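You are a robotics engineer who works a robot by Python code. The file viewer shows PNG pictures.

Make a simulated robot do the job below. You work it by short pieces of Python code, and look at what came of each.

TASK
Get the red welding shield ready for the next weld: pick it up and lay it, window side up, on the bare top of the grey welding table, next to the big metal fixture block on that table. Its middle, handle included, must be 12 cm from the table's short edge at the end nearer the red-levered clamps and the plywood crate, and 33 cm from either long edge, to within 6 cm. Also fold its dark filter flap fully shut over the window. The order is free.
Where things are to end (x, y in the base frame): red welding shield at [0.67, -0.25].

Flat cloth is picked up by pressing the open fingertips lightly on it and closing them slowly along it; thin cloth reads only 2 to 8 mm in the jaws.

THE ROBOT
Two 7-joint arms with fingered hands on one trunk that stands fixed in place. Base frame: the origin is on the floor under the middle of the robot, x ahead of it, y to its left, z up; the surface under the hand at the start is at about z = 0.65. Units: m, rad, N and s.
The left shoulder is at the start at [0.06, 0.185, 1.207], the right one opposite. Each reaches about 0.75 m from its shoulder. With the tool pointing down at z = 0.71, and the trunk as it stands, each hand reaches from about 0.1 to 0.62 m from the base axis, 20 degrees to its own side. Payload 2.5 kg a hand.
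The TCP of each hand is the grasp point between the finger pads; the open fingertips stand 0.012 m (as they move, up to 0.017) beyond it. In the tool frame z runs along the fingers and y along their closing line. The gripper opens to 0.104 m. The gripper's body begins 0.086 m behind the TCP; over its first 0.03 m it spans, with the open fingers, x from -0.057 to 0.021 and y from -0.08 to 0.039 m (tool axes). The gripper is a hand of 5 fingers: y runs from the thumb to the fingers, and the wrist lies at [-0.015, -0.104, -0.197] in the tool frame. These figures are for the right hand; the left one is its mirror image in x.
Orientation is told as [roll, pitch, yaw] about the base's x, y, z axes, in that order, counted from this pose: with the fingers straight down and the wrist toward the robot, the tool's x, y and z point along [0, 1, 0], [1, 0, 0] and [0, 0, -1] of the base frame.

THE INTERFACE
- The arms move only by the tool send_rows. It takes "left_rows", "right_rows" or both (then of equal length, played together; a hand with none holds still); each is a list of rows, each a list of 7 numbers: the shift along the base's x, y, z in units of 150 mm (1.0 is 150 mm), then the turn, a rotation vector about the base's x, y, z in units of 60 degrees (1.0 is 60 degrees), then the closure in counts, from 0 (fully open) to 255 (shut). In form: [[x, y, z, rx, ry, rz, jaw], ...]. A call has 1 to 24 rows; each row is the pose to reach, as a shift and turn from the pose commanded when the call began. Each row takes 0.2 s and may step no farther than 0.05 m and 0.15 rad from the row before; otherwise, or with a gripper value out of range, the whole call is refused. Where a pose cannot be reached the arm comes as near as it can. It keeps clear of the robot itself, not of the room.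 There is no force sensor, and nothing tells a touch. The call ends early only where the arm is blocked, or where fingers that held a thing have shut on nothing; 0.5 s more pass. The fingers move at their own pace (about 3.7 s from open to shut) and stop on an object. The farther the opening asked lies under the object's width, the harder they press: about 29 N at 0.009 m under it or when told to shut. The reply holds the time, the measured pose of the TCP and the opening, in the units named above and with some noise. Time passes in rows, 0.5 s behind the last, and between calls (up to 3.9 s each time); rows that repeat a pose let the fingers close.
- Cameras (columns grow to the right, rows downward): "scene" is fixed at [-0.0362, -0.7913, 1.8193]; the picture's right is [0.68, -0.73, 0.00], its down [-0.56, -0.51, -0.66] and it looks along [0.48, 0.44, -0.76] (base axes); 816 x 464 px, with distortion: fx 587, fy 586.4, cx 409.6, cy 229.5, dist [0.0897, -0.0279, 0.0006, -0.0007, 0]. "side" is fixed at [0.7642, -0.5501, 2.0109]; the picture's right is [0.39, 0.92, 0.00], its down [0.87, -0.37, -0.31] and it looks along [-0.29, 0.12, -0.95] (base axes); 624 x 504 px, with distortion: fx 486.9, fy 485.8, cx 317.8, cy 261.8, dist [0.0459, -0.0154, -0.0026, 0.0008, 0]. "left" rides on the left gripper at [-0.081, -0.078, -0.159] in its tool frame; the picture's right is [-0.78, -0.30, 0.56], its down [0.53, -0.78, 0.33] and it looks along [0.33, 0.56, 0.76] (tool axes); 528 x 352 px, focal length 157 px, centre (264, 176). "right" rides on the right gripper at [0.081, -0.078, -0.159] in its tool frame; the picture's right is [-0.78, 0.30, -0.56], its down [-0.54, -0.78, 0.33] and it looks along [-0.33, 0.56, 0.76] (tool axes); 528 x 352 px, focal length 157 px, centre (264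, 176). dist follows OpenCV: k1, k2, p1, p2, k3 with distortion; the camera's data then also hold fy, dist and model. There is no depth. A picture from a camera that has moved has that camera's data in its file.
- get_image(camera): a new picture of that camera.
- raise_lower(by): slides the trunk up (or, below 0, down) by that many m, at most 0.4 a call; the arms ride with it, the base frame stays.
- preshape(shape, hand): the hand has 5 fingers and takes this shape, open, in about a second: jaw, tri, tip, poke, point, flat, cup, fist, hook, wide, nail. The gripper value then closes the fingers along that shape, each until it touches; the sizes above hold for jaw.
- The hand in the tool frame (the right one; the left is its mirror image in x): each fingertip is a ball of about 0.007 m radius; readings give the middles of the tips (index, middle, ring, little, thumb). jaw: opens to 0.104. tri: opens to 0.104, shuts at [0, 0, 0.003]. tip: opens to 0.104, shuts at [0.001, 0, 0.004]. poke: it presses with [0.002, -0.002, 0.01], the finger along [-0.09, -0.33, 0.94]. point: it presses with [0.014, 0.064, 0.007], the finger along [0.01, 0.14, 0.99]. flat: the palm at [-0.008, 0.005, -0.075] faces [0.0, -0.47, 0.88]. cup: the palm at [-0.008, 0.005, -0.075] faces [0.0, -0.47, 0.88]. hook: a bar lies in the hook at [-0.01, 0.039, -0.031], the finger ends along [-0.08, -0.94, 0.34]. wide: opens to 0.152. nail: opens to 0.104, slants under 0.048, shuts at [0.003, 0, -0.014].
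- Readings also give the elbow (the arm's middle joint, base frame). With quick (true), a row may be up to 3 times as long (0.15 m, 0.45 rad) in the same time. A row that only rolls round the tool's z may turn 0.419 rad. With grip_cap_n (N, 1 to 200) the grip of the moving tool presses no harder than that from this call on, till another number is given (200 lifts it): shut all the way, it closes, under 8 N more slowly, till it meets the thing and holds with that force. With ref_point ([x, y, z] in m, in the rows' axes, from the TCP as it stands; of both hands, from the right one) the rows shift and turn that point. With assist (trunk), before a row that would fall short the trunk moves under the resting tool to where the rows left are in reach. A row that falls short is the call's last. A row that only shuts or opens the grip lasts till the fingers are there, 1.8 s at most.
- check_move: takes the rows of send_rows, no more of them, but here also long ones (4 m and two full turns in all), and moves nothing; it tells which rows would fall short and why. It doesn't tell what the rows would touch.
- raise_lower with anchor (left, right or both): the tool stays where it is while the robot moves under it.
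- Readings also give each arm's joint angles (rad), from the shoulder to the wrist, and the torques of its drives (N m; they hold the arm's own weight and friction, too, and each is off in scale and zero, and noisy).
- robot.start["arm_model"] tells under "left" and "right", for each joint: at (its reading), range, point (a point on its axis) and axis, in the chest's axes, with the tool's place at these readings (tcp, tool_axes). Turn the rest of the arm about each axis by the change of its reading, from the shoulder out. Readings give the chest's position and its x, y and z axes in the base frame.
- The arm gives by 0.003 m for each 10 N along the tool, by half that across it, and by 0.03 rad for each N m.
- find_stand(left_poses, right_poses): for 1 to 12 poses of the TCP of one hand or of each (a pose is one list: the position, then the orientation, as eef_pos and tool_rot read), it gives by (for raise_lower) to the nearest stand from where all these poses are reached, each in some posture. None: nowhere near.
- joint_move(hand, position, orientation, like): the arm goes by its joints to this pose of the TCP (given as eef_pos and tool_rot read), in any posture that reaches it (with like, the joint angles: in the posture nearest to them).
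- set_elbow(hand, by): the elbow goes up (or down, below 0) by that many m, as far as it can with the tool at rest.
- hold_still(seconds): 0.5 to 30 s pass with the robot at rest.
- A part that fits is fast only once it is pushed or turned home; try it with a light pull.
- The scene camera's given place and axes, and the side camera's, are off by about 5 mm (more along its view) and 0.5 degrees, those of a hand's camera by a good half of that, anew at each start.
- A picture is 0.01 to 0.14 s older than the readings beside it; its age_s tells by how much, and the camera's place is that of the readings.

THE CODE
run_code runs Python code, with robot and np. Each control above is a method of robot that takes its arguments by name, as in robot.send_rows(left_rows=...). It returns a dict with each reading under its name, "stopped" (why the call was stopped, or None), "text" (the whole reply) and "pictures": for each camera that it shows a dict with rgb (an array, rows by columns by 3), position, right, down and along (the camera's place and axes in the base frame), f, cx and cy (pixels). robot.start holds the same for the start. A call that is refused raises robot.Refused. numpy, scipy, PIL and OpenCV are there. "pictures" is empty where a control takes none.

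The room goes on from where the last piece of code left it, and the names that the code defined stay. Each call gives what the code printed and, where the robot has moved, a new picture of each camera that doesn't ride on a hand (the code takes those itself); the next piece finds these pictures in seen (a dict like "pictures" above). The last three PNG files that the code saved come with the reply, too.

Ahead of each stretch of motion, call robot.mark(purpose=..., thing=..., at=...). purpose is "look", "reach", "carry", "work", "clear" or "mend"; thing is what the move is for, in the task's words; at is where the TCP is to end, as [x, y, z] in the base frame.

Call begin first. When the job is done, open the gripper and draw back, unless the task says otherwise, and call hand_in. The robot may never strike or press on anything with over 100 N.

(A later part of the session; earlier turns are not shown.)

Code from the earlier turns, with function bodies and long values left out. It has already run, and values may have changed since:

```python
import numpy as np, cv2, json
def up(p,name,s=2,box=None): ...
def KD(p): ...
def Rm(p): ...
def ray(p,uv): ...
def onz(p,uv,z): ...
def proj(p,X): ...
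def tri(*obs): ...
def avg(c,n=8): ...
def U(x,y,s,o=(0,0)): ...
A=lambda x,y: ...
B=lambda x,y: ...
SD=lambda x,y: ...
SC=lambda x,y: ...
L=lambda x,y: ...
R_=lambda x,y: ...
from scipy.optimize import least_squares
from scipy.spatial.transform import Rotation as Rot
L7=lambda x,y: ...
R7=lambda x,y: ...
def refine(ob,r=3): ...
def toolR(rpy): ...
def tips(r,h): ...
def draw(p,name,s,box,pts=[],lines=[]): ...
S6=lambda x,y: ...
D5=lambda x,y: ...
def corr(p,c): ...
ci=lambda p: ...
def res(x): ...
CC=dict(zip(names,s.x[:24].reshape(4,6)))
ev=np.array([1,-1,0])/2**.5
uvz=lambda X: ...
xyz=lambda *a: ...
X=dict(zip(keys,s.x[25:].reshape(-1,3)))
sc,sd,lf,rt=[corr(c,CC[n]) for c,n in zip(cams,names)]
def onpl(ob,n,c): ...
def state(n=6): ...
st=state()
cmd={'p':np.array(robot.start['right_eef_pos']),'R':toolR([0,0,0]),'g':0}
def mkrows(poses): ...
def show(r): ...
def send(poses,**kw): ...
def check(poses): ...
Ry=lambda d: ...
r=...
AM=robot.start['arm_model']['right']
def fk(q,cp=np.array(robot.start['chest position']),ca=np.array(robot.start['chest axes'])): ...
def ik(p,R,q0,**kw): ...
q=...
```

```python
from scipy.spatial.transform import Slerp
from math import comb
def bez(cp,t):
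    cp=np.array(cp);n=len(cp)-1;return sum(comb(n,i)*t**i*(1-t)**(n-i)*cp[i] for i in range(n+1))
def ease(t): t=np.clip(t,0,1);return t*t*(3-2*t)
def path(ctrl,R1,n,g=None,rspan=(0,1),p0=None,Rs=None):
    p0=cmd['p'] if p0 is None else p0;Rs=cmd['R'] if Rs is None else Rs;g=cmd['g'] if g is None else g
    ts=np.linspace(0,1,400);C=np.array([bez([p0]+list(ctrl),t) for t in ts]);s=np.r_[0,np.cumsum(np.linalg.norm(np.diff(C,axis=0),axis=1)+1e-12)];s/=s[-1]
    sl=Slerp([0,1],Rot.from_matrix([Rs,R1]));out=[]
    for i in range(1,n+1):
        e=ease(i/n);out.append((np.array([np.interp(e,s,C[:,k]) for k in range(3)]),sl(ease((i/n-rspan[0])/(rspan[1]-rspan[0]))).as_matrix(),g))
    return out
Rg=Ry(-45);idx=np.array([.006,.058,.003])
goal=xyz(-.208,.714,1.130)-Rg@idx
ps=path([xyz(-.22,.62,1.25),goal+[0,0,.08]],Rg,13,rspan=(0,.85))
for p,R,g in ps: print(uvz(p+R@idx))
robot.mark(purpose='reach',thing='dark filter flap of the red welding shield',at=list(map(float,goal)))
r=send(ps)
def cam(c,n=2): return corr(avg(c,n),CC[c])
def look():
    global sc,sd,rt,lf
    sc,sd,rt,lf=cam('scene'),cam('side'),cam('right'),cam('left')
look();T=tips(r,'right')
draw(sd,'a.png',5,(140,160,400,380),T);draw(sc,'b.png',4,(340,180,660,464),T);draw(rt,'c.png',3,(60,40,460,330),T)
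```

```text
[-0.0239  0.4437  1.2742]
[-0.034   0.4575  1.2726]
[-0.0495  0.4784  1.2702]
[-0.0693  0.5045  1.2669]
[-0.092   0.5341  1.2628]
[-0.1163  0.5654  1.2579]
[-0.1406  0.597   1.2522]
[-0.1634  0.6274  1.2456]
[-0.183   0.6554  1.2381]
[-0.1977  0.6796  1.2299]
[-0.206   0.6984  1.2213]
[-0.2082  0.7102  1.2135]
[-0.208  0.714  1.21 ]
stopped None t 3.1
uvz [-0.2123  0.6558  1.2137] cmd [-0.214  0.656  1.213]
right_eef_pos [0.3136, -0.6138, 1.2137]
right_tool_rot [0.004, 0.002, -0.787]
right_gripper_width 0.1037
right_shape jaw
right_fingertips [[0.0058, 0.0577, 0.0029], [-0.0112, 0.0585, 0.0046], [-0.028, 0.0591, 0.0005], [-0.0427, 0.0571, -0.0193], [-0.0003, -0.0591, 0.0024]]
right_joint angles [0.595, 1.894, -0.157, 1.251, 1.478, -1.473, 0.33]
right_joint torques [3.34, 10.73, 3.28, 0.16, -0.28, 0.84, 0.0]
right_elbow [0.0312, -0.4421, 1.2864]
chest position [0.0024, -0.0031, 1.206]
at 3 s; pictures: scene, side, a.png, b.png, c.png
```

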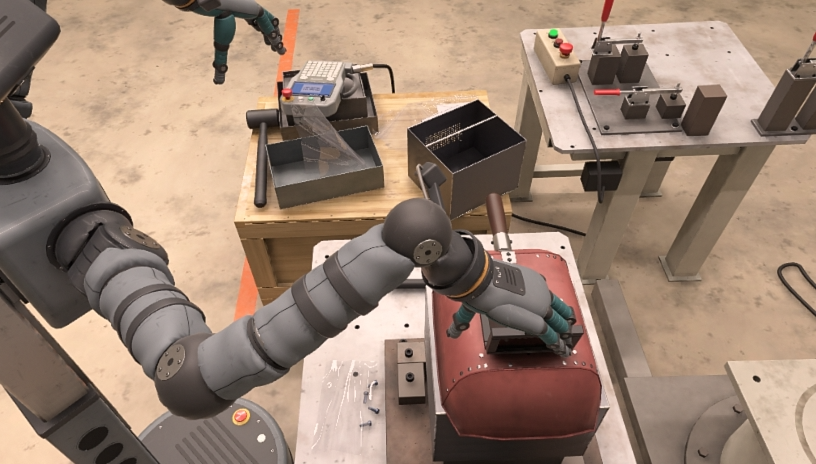

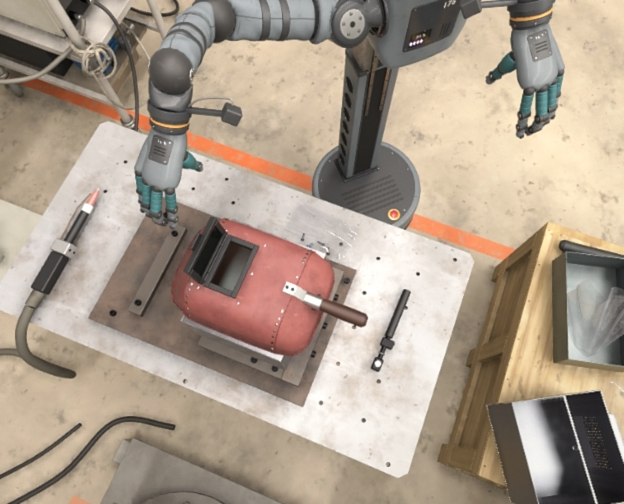

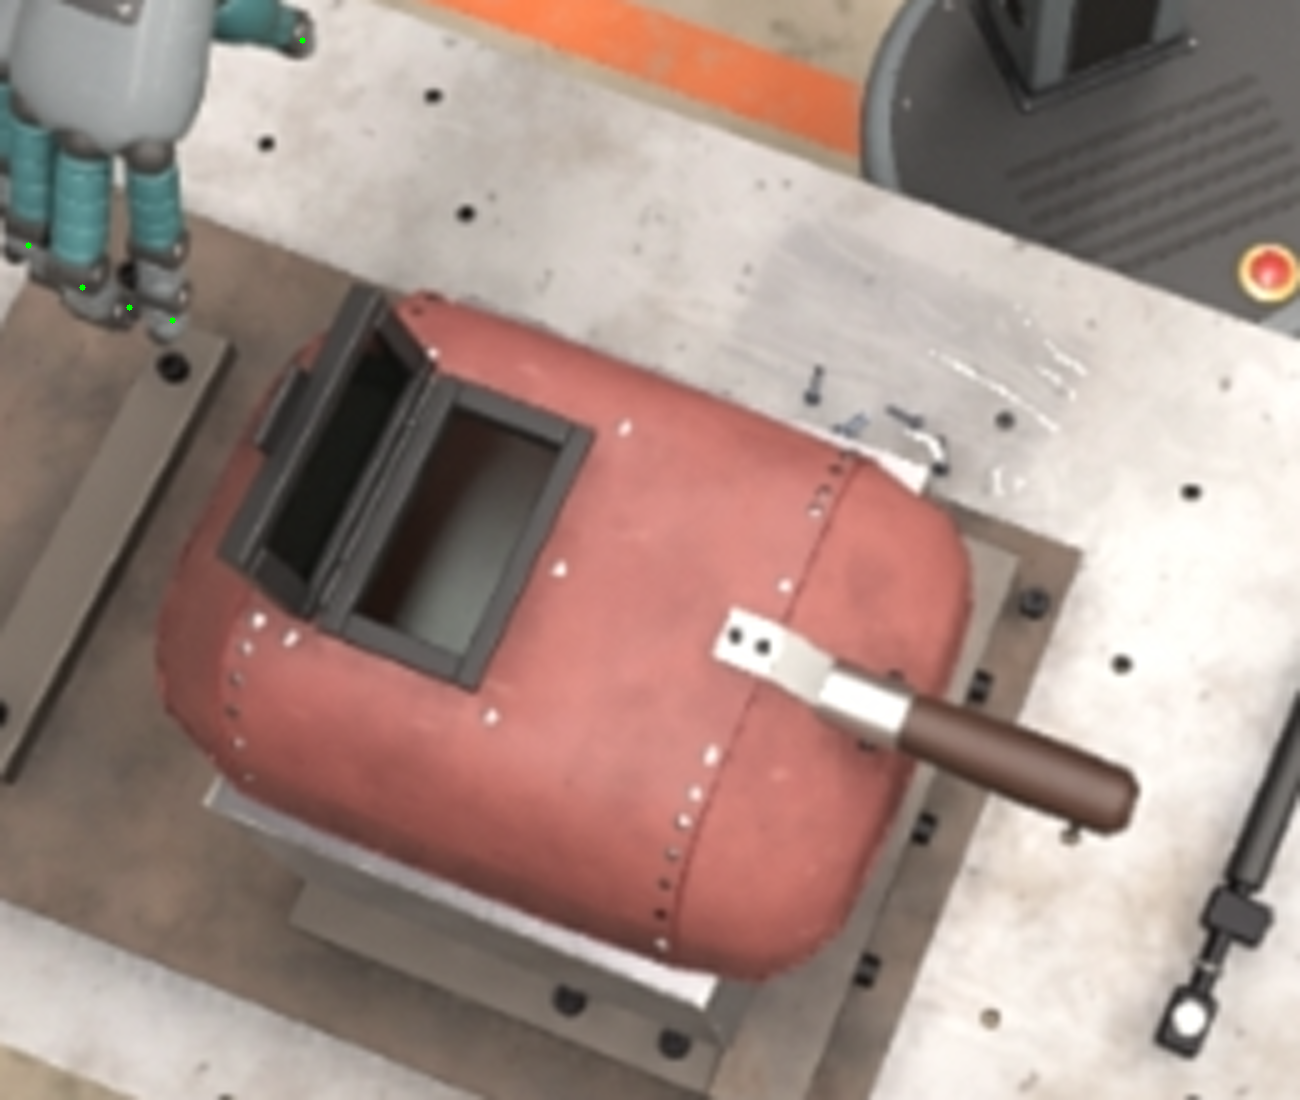

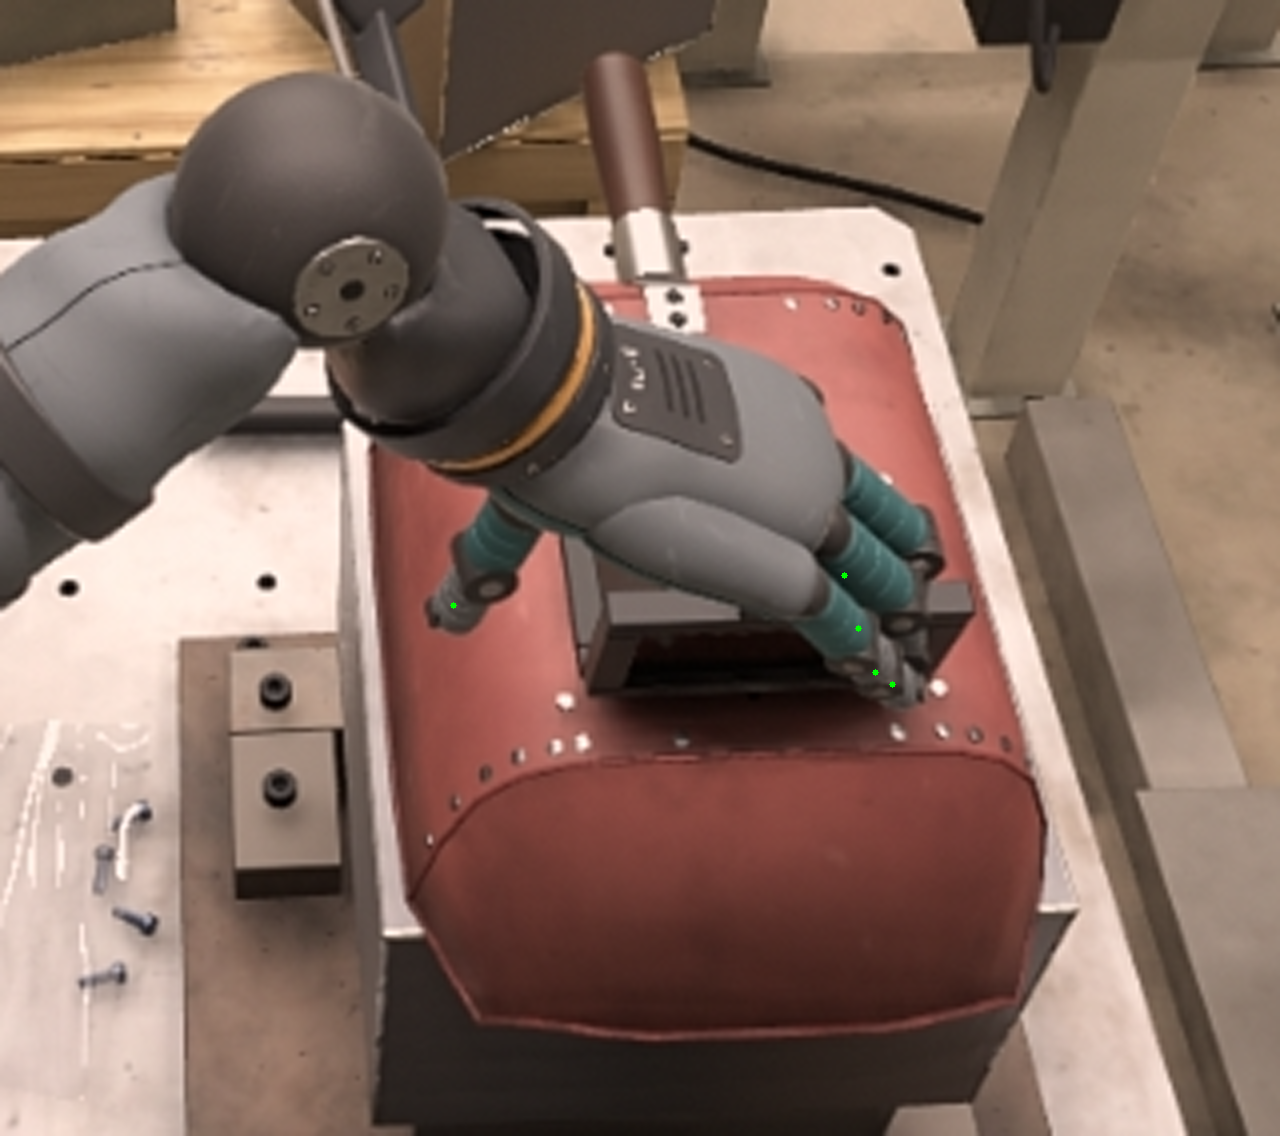

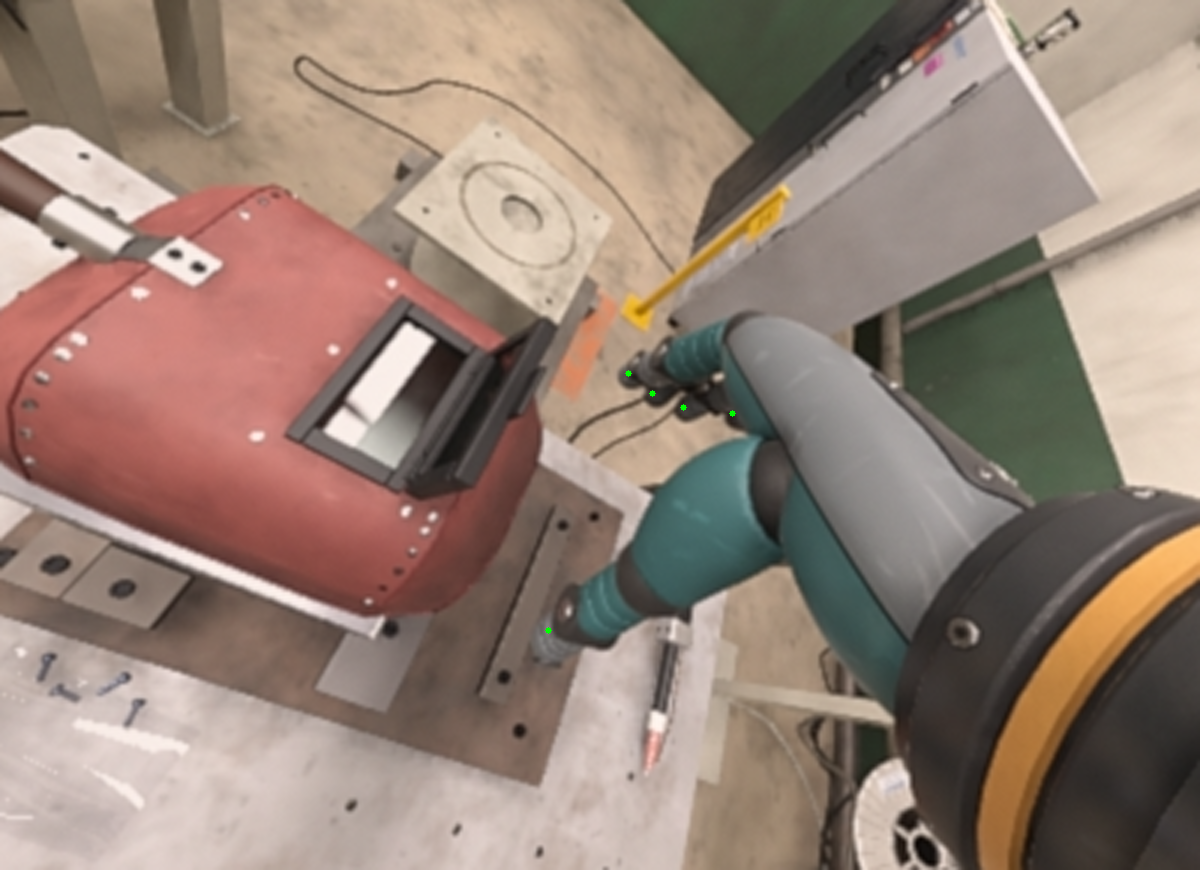

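```python
C3=lambda x,y:(rt,U(x,y,3,(60,40)))
print('chk',[(proj(rt,X[k])[0]-[60,40]+.5)*3-.5 for k in ['r1','r2','r3','r4','s1','w1','w2']])
def arc(th,r=.055,t=.018):
    th=np.radians(th);return xyz(-.156+r*np.cos(th)-t*np.sin(th),.714,1.072+r*np.sin(th)+t*np.cos(th))
way=[xyz(-.208,.714,1.204),xyz(-.208,.714,1.188),xyz(-.208,.714,1.167),xyz(-.207,.714,1.147),xyz(-.204,.714,1.133),xyz(-.197,.714,1.126),xyz(-.189,.714,1.124)]
way+=[arc(t) for t in [100,92,84,76,68,60,52,44,36,28,21,15,10,6,3,1]]
ps=[(w-Rg@idx,Rg,0) for w in way]
robot.mark(purpose='work',thing='dark filter flap of the red welding shield',at=list(map(float,ps[-1][0])))
r=send(ps)
look();T=tips(r,'right');print(uvz(T))
Q=[X[k] for k in ['r1','r2','r3','r4','r5','s1','s2','w1','w2']]
draw(sd,'a.png',5,(140,160,400,380),Q);draw(sc,'b.png',4,(340,180,660,464),Q);draw(rt,'c.png',6,(160,100,360,260),Q)
```

```text
chk [array([259.2217, 431.2214]), array([334.5105, 345.5652]), array([392.8443, 279.1717]), array([406.9269, 506.2606]), array([200.5512, 263.4407]), array([286.701 , 428.5679]), array([403.0653, 290.6468])]
stopped None t 8.9
uvz [-0.1069  0.6527  1.0941] cmd [-0.1073  0.656   1.094 ]
right_eef_pos [0.3859, -0.5371, 1.0941]
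right_tool_rot [0.004, 0.002, -0.788]
right_gripper_width 0.1038
right_shape jaw
right_fingertips [[0.0062, 0.0596, 0.0029], [-0.0112, 0.0585, 0.0046], [-0.028, 0.0591, 0.0005], [-0.0427, 0.0571, -0.0193], [-0.0003, -0.0591, 0.0024]]
right_joint angles [0.794, 1.733, -0.588, 1.67, 1.246, -1.311, 0.813]
right_joint torques [6.4, 8.34, 3.45, -0.32, -0.4, 0.79, 0.02]
right_elbow [0.0463, -0.4508, 1.2418]
chest position [0.0028, -0.0029, 1.206]
[[-0.1009  0.7123  1.0911]
 [-0.1182  0.7111  1.0893]
 [-0.1351  0.7117  1.0934]
 [-0.1498  0.7097  1.1131]
 [-0.1071  0.5936  1.0918]]
at 9 s; pictures: scene, side, a.png, b.png, c.png
```

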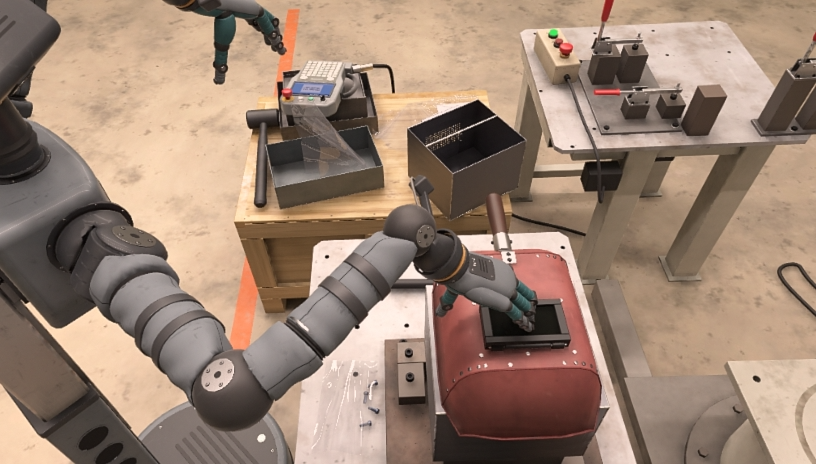

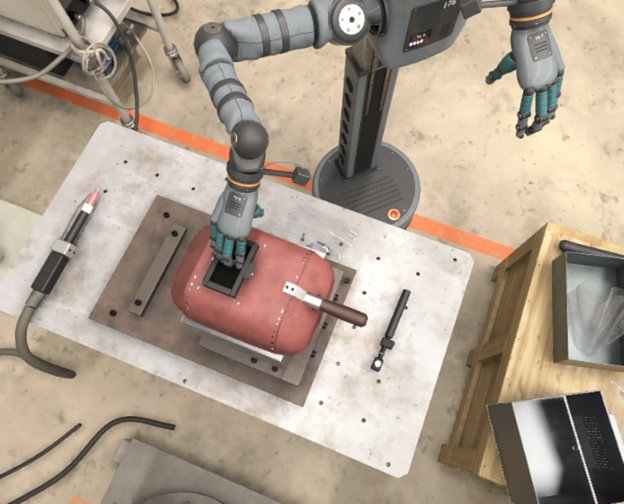

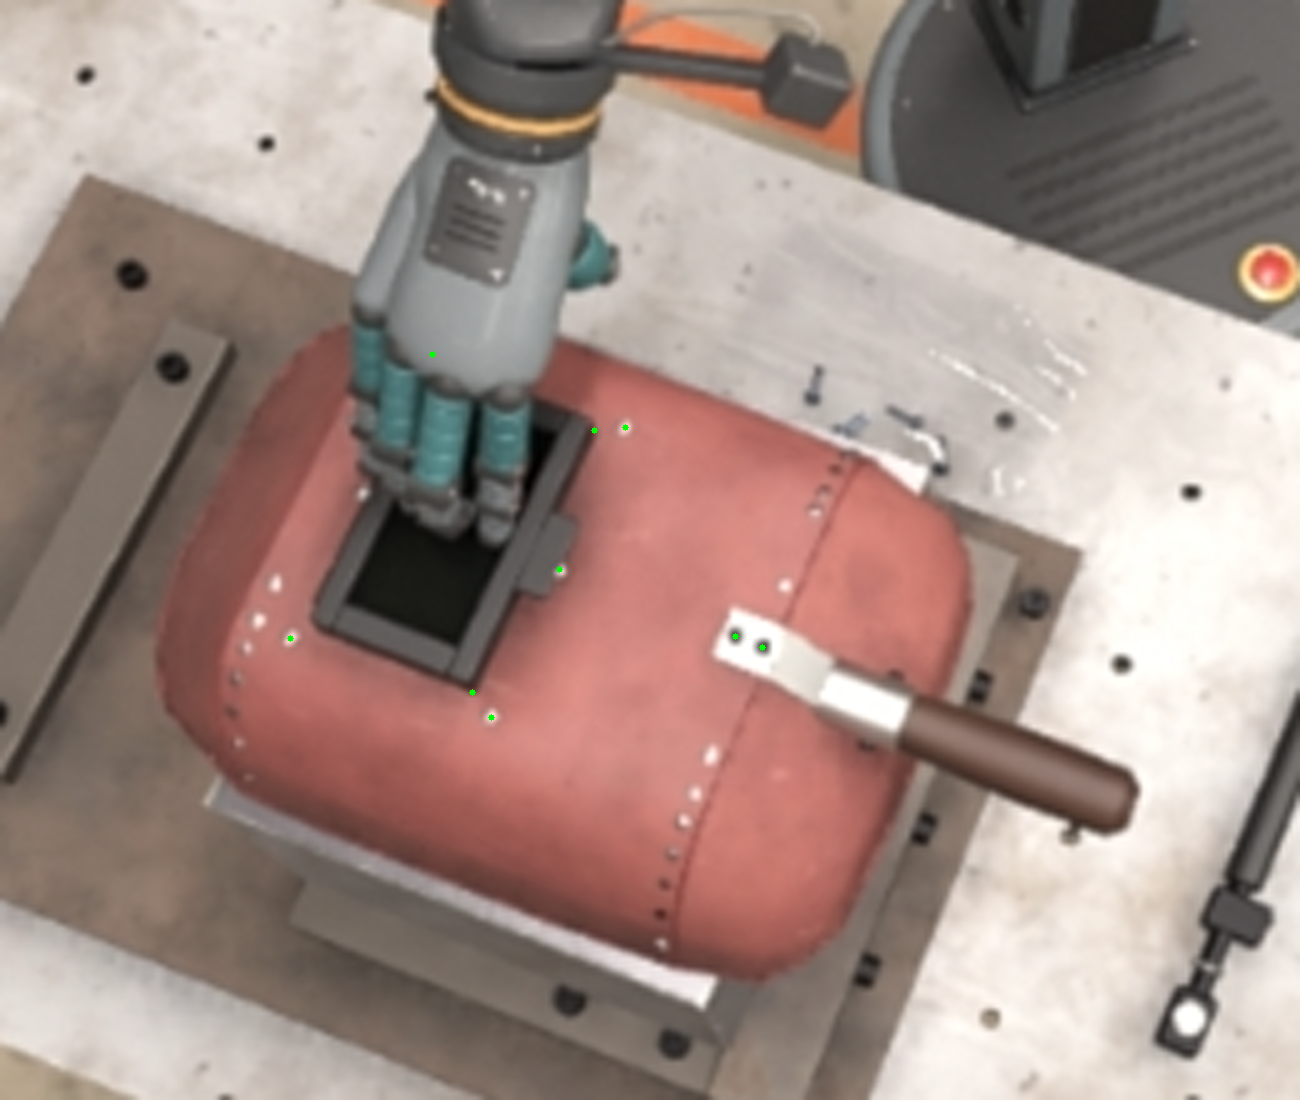

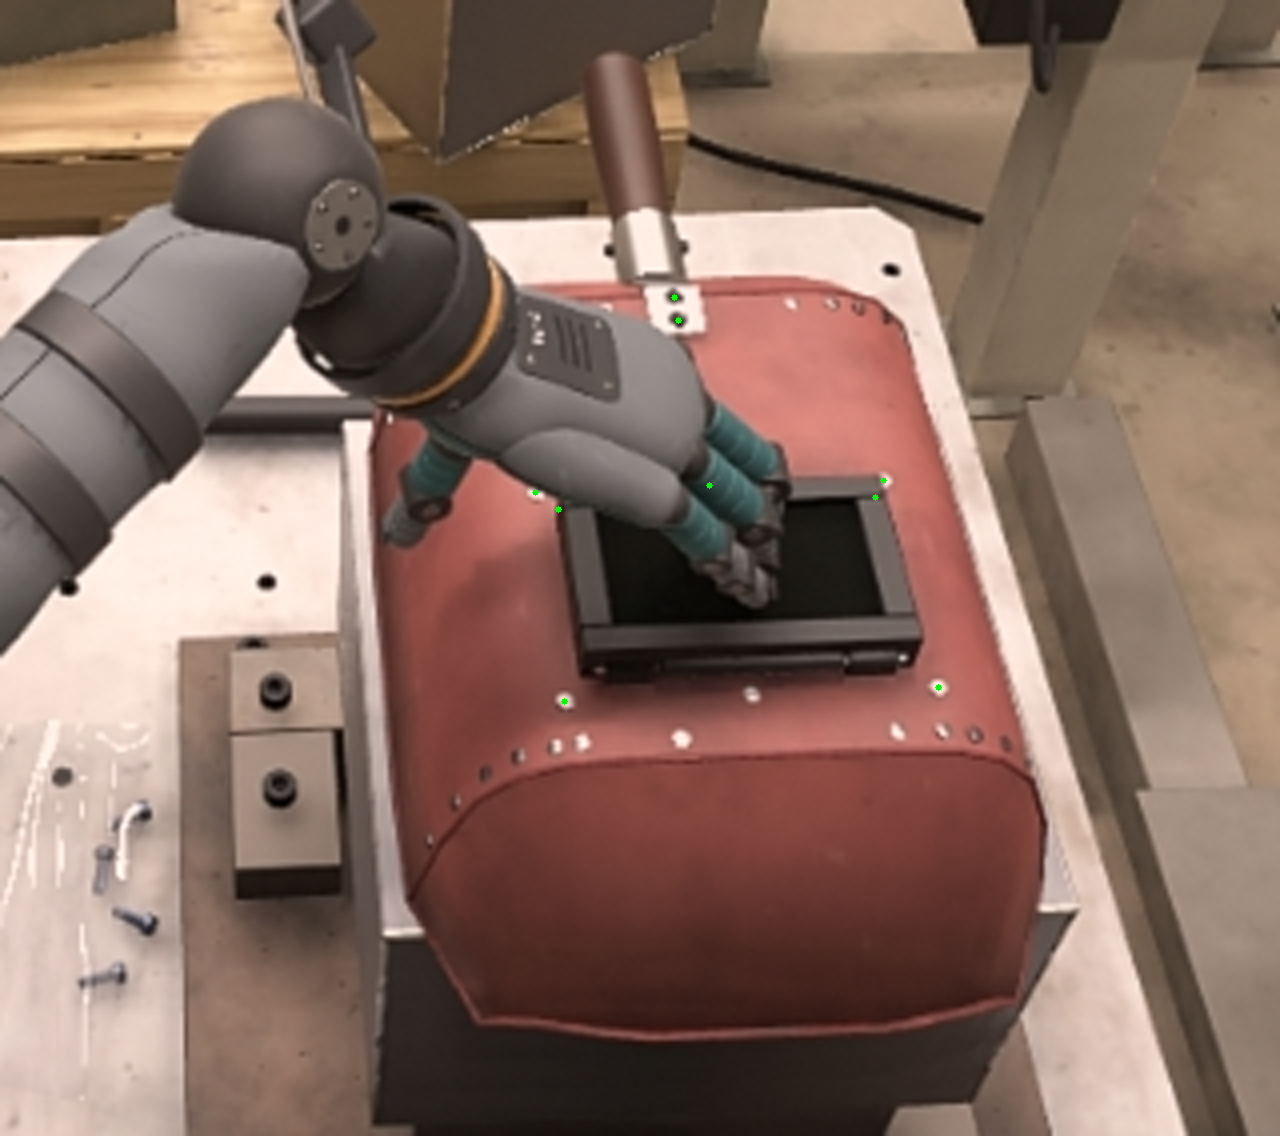

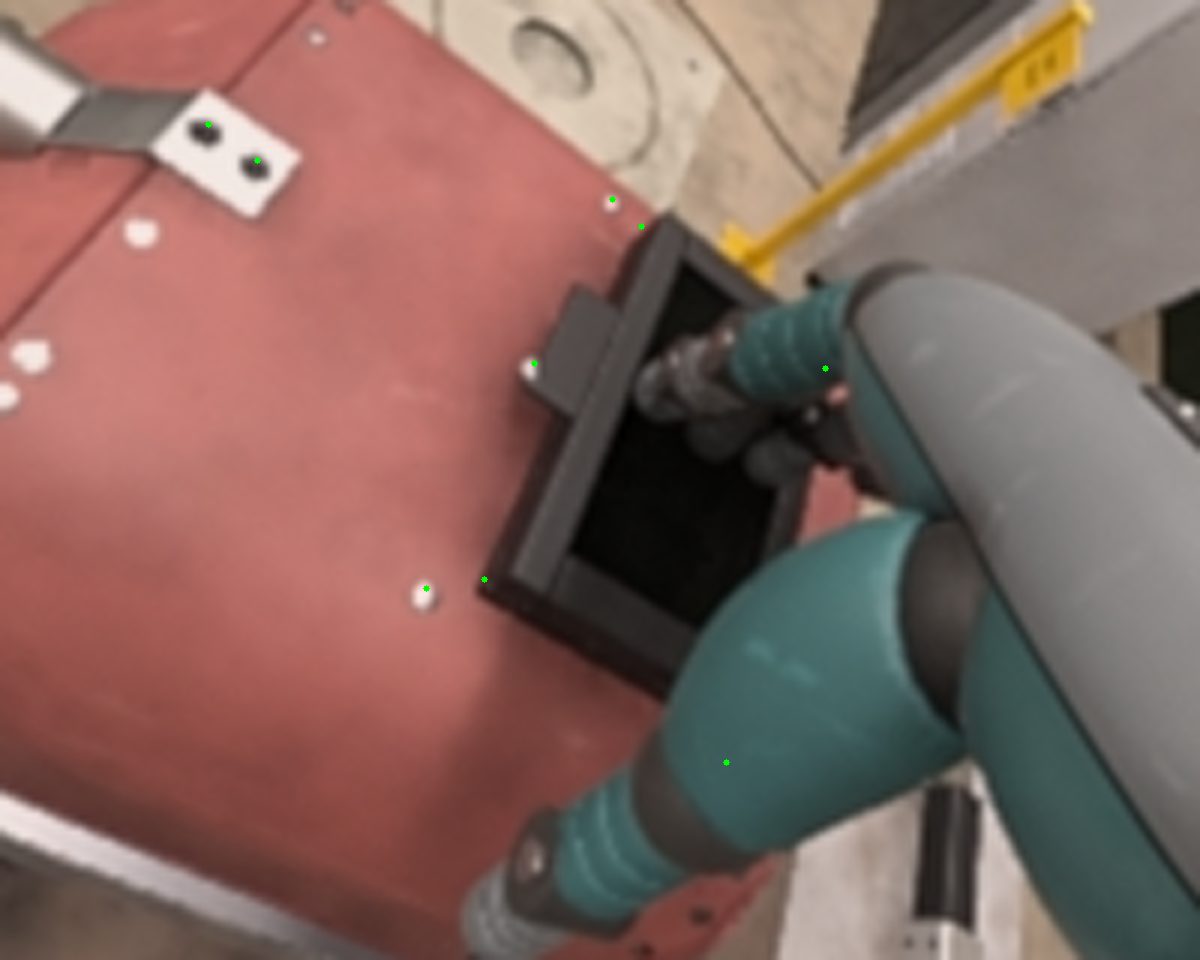

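```python
a5=lambda x,y:(sd,U(x,y,5,(140,160)));b4=lambda x,y:(sc,U(x,y,4,(340,180)));c6=lambda x,y:(rt,U(x,y,6,(160,100)))
for v in [[a5(467,682),b4(880,477)],[a5(467,682),b4(880,477),c6(668,212)],[a5(313,613),b4(922,637)],[a5(591,415),c6(514,580)],[a5(347,606),b4(884,615)],[a5(455,647),b4(857,499),c6(682,263)]]:
    x,e=tri(*v);print(uvz(x),e)
sc,sd,lf=cam('scene',6),cam('side',6),cam('left',4)
def flap(th):
    th=np.radians(th);f=lambda r,v:xyz(-.156+r*np.cos(th)-.010*np.sin(th),v,1.072+r*np.sin(th)+.010*np.cos(th))
    return [f(-.003,.655),f(.069,.655),f(.069,.774),f(-.003,.774),f(-.003,.655)]
draw(sd,'a.png',14,(195,230,265,305),flap(0));draw(sc,'b.png',11,(470,290,585,360),flap(0))
```

```text
[-0.0868  0.7734  1.0837] [0.0, 0.0]
[-0.0874  0.7729  1.0829] [0.0004, 0.0011, 0.0014]
[-0.1548  0.7719  1.0854] [0.0012, 0.0012]
[-0.0884  0.6526  1.0822] [0.0006, 0.0006]
[-0.1442  0.7627  1.0821] [0.0, 0.0]
[-0.0973  0.7618  1.0826] [0.0003, 0.0019, 0.002]
at 9 s; pictures: a.png, b.png
```

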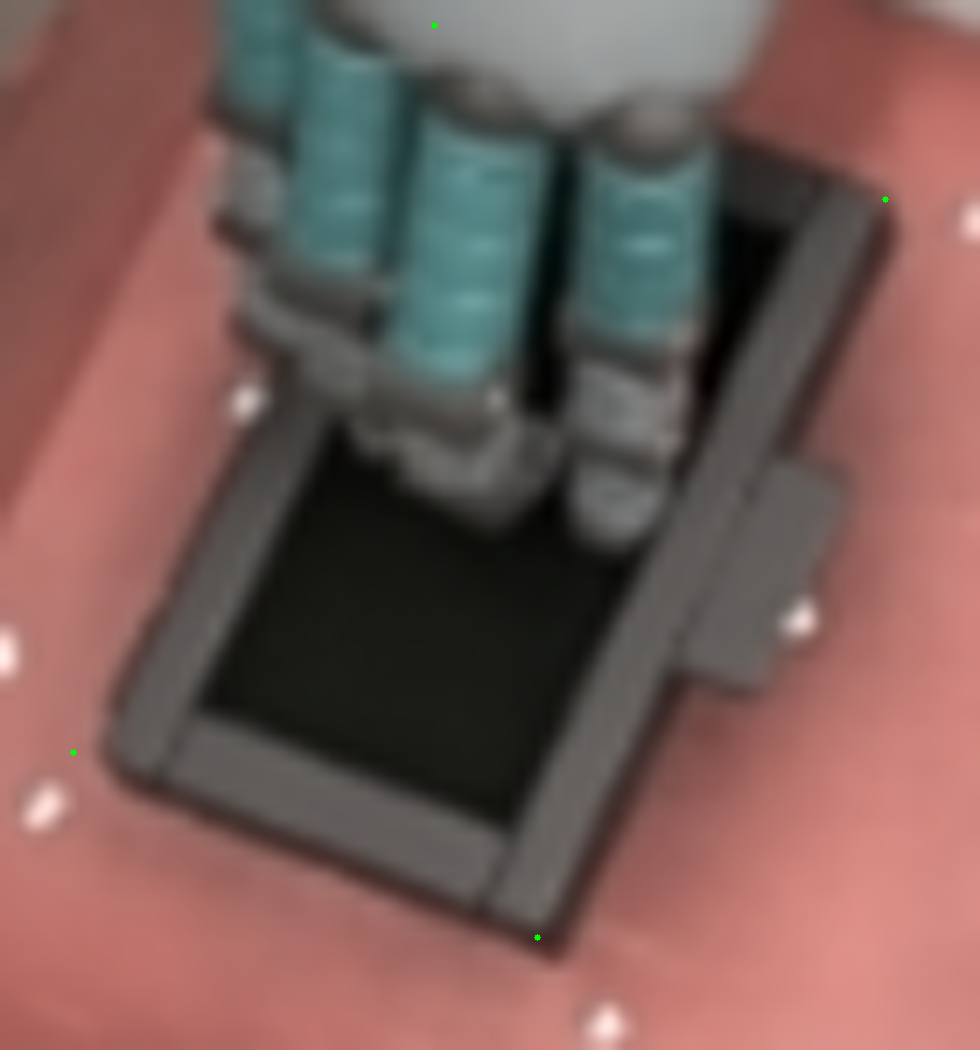

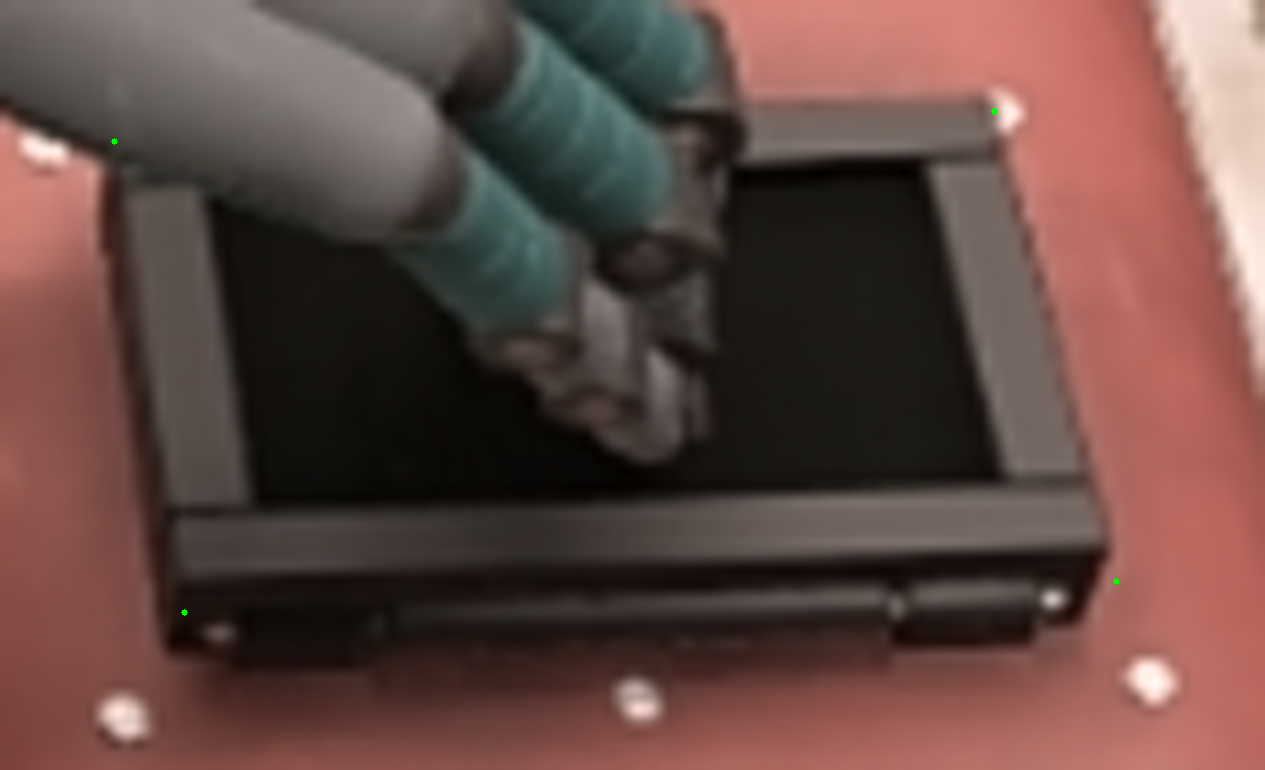

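```python
a14=lambda x,y:(sd,U(x,y,14,(195,230)));b11=lambda x,y:(sc,U(x,y,11,(470,290)))
zs=[]
for v in [[a14(102,745),b11(1108,545)],[a14(540,935),b11(995,98)],[a14(205,710),b11(1003,478)],[a14(508,828),b11(927,165)]]:
    x,e=tri(*v);print(uvz(x),e);zs.append(x[2])
assert abs(zs[0]+zs[2]-zs[1]-zs[3])/2<.002
goal=xyz(.136,.712,1.085)
ps=path([xyz(-.107,.656,1.15),xyz(.07,.70,1.15),goal],Rg,10)
robot.mark(purpose='reach',thing='handle of the red welding shield',at=list(map(float,xyz(.136,.682,1.0))))
r=send(ps)
r=robot.preshape(shape='hook',hand='right');show(r);print(r['text'][:600])
look();T=tips(r,'right');print(uvz(T))
draw(sd,'a.png',6,(260,180,440,360),T);draw(sc,'b.png',6,(400,90,590,280),T);draw(lf,'c.png',7,(340,0,528,170),T)
```

```text
[-0.155   0.7726  1.0848] [0.0007, 0.0007]
[-0.0862  0.7739  1.084 ] [0.0, 0.0]
[-0.1442  0.7621  1.0835] [0.0004, 0.0004]
[-0.0969  0.762   1.0848] [0.0004, 0.0004]
stopped None t 11.3
uvz [0.1365 0.7087 1.0873] cmd [0.136 0.712 1.085]
right_eef_pos [0.5976, -0.4046, 1.0873]
right_tool_rot [0.002, 0.004, -0.788]
right_gripper_width 0.1038
right_shape jaw
right_fingertips [[0.0062, 0.0596, 0.0029], [-0.0112, 0.0585, 0.0046], [-0.028, 0.0591, 0.0005], [-0.0427, 0.0571, -0.0193], [-0.0003, -0.0591, 0.0024]]
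right_joint angles [1.356, 0.668, -0.681, 0.99, 0.473, -1.606, 0.74]
right_joint torques [15.46, 1.65, 2.0, 4.48, -0.44, 0.88, 0.04]
right_elbow [0.2781, -0.3423, 1.1761]
chest position [0.0046, -0.002, 1.2065]
stopped None t 12.9
uvz [0.1365 0.7087 1.0874] cmd [0.136 0.712 1.085]
right_eef_pos [0.5976, -0.4046, 1.0874]
right_tool_rot [0.002, 0.002, -0.788]
right_gripper_width 0.0401
right_shape hook
right_fingertips [[0.0079, 0.0351, -0.0159], [-0.0096, 0.0401, -0.0085], [-0.0294, 0.0312, -0.0144], [-0.0477, 0.0231, -0.0291], [0.049, 0.0488, -0.0413]]
right_joint angles [1.356, 0.67, -0.679, 0.991, 0.475, -1.606, 0.742]
right_joint torques [16.08, 1.5, 1.99, 4.18, -0.42, 0.8, -0.02]
right_elbow [0.2781, -0.3423, 1.1761]
chest position [0.0046, -0.002, 1.2065]
clock: 12.9
left_eef_pos: [0.4054, -0.0325, 1.2723]
left_tool_rot: [0.001, 0.001, 0.003]
left_gripper_width: 0.1036
left_shape: jaw
left_fingertips: [[-0.006, 0.0581, 0.0034], [0.0108, 0.0587, 0.0043], [0.0282, 0.0597, 0.0001], [0.0432, 0.0563, -0.0188], [0.0003, -0.0589, 0.0018]]
left_joint angles: [2.433, 0.223, -1.593, 1.527, -1.363, 1.604, -1.836]
left_joint torques: [6.66, 1.47, 2.77, -2.13, -0.86, -0.24, -0.02]
left_elbow: [0.2337, 0.2271, 1.408]
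right_eef_pos: [0.5976, -0.4046, 1.0874]
right_tool_rot: [0.002, 0.002, -0.788]
right_gripper_width: 0.0401
right_shape: hook
right_fingertips:
[[0.1442 0.7438 1.1032]
 [0.1268 0.7488 1.0958]
 [0.107  0.7398 1.1017]
 [0.0887 0.7317 1.1164]
 [0.1853 0.7577 1.1287]]
at 13 s; pictures: scene, side, a.png, b.png, c.png
```

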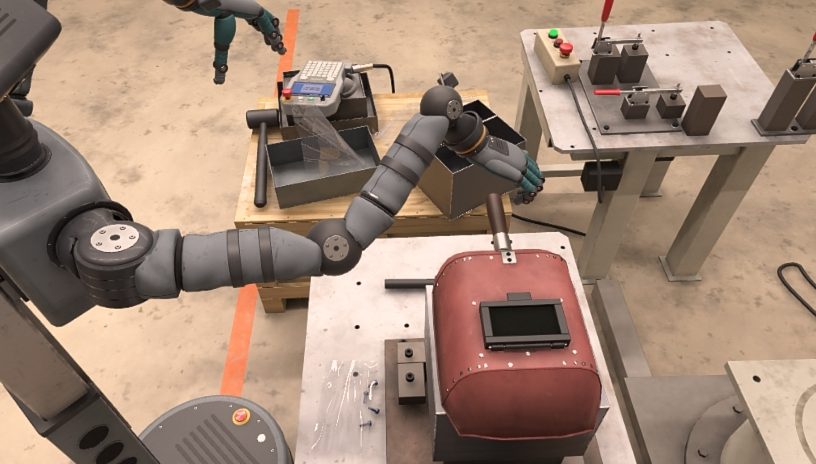

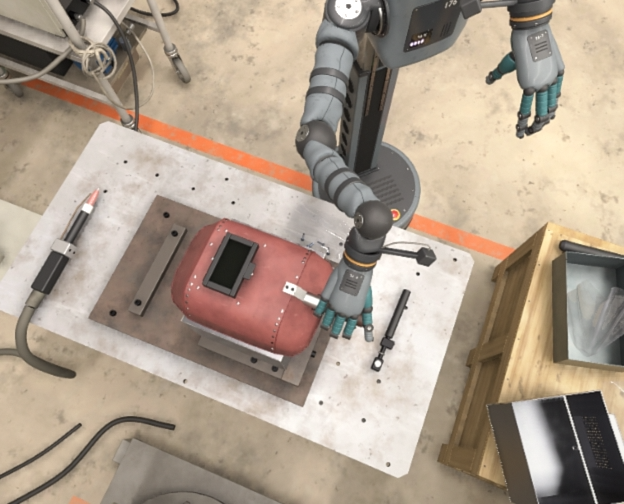

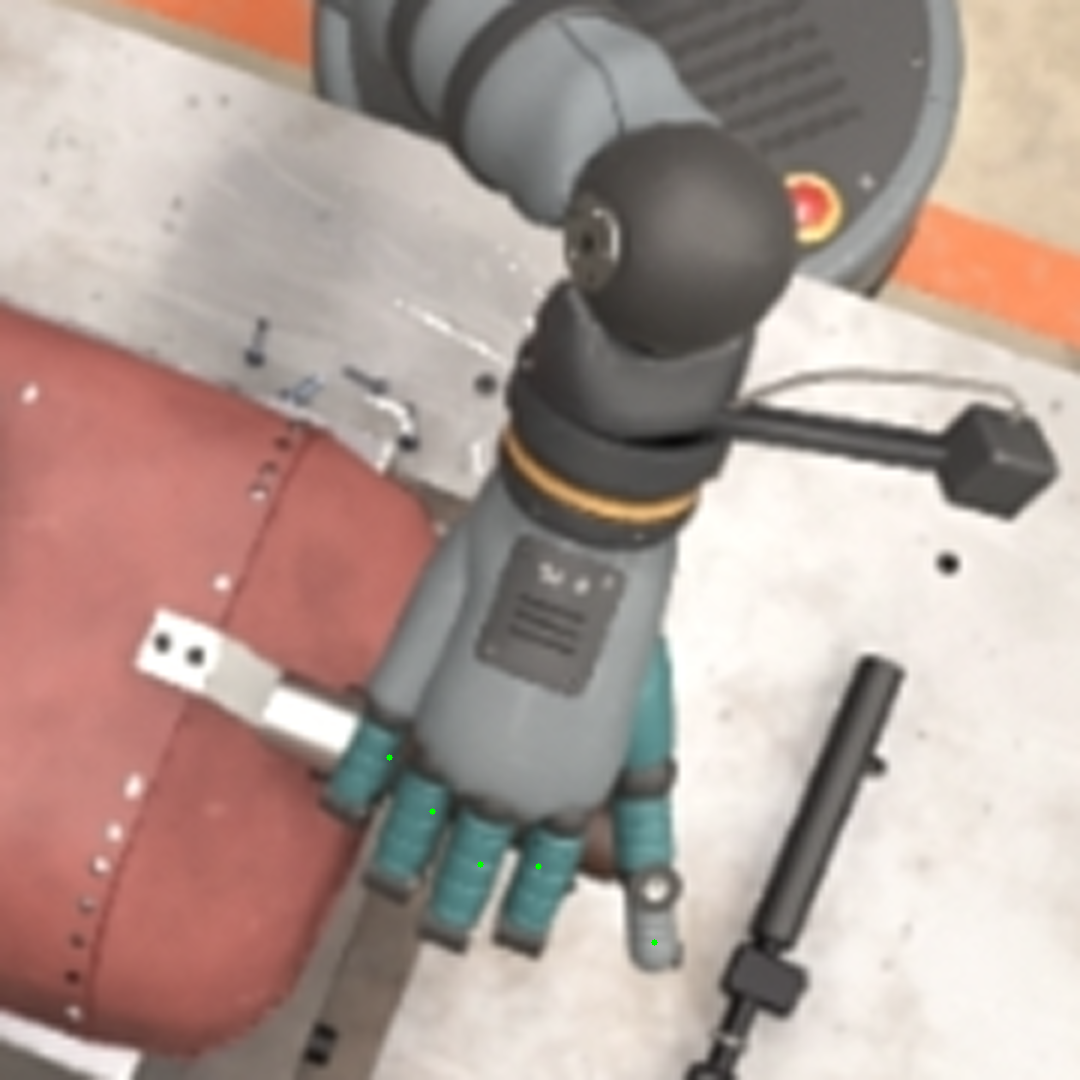

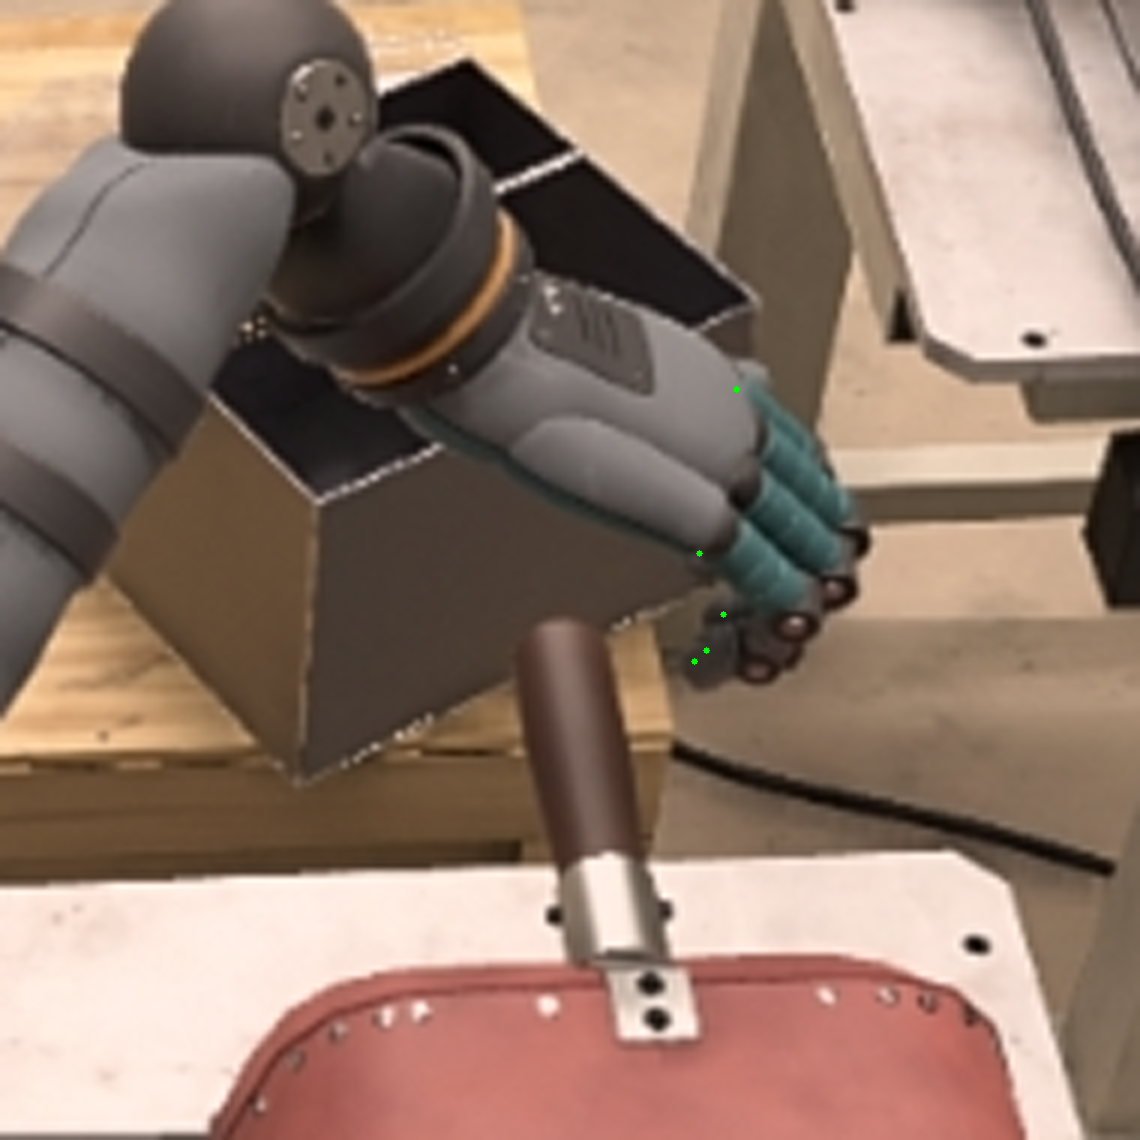

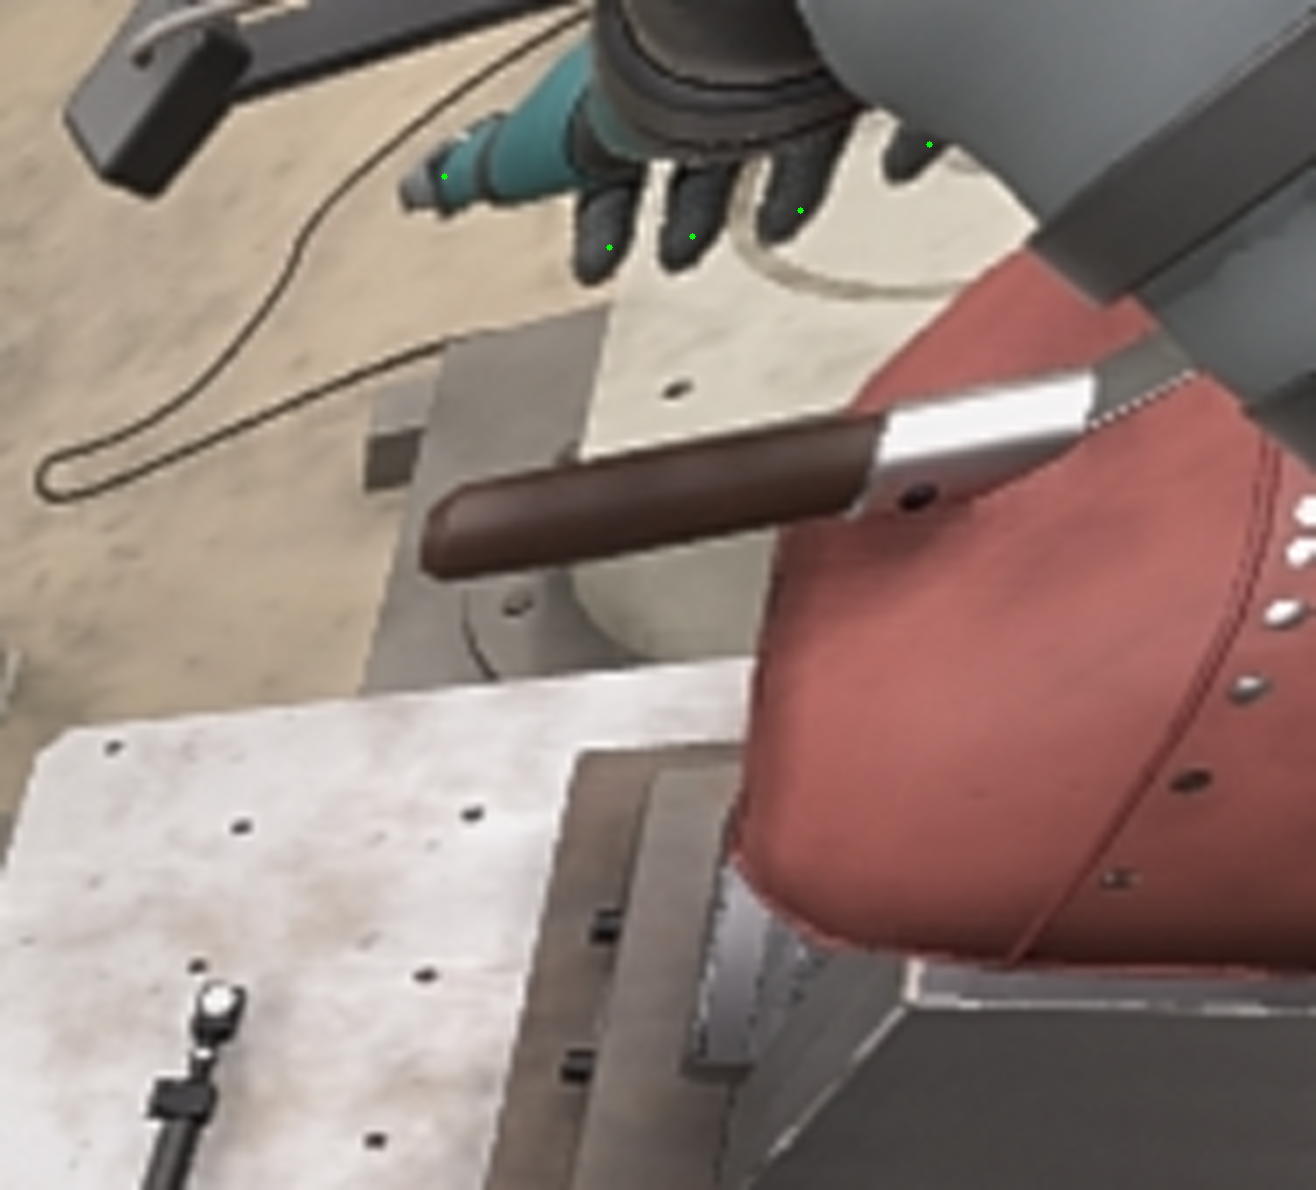

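```python
p=np.array(r['right_eef_pos']);Rr=toolR(r['right_tool_rot'])
W=lambda *q:p+Rr@np.array(q)
rt=cam('right',5)
draw(rt,'a.png',8,(170,100,340,250),list(T)+[W(-.008,.005,-.075)],[[xyz(.075,.714,1.0395),xyz(.174,.714,1.0395)]])
tool=lambda x:Rr.T@(x-p)
a6=lambda x,y:(sd,U(x,y,6,(260,180)));b6=lambda x,y:(sc,U(x,y,6,(400,90)))
for n,q,xx in [('lMCP',(728,532),-.048),('lPIP',(797,625),-.056),('lDIP',(757,670),-.056),('rMCP',(750,480),-.029),('rPIP',(838,590),-.037),('mPIP',(853,543),-.018),('palm edge',(690,555),-.056),('palm edge',(540,490),-.056)]:
    print(n,tool(onpl(b6(*q),Rr[:,0],Rr[:,0]@p+xx)))
n=np.array([0,-.47,.88])
print((np.array(r['right_fingertips'])-[-.008,.005,-.075])@n-.007)
```

```text
lMCP [-0.048   0.0253 -0.0783]
lPIP [-0.056   0.0464 -0.0506]
lDIP [-0.056   0.0382 -0.0336]
rMCP [-0.029   0.0342 -0.0788]
rPIP [-0.037   0.0619 -0.0443]
mPIP [-0.018   0.0697 -0.0433]
palm edge [-0.056   0.0141 -0.0782]
palm edge [-0.056  -0.0277 -0.1032]
[0.0309 0.035  0.034  0.0249 0.0021]
at 13 s; pictures: a.png
```

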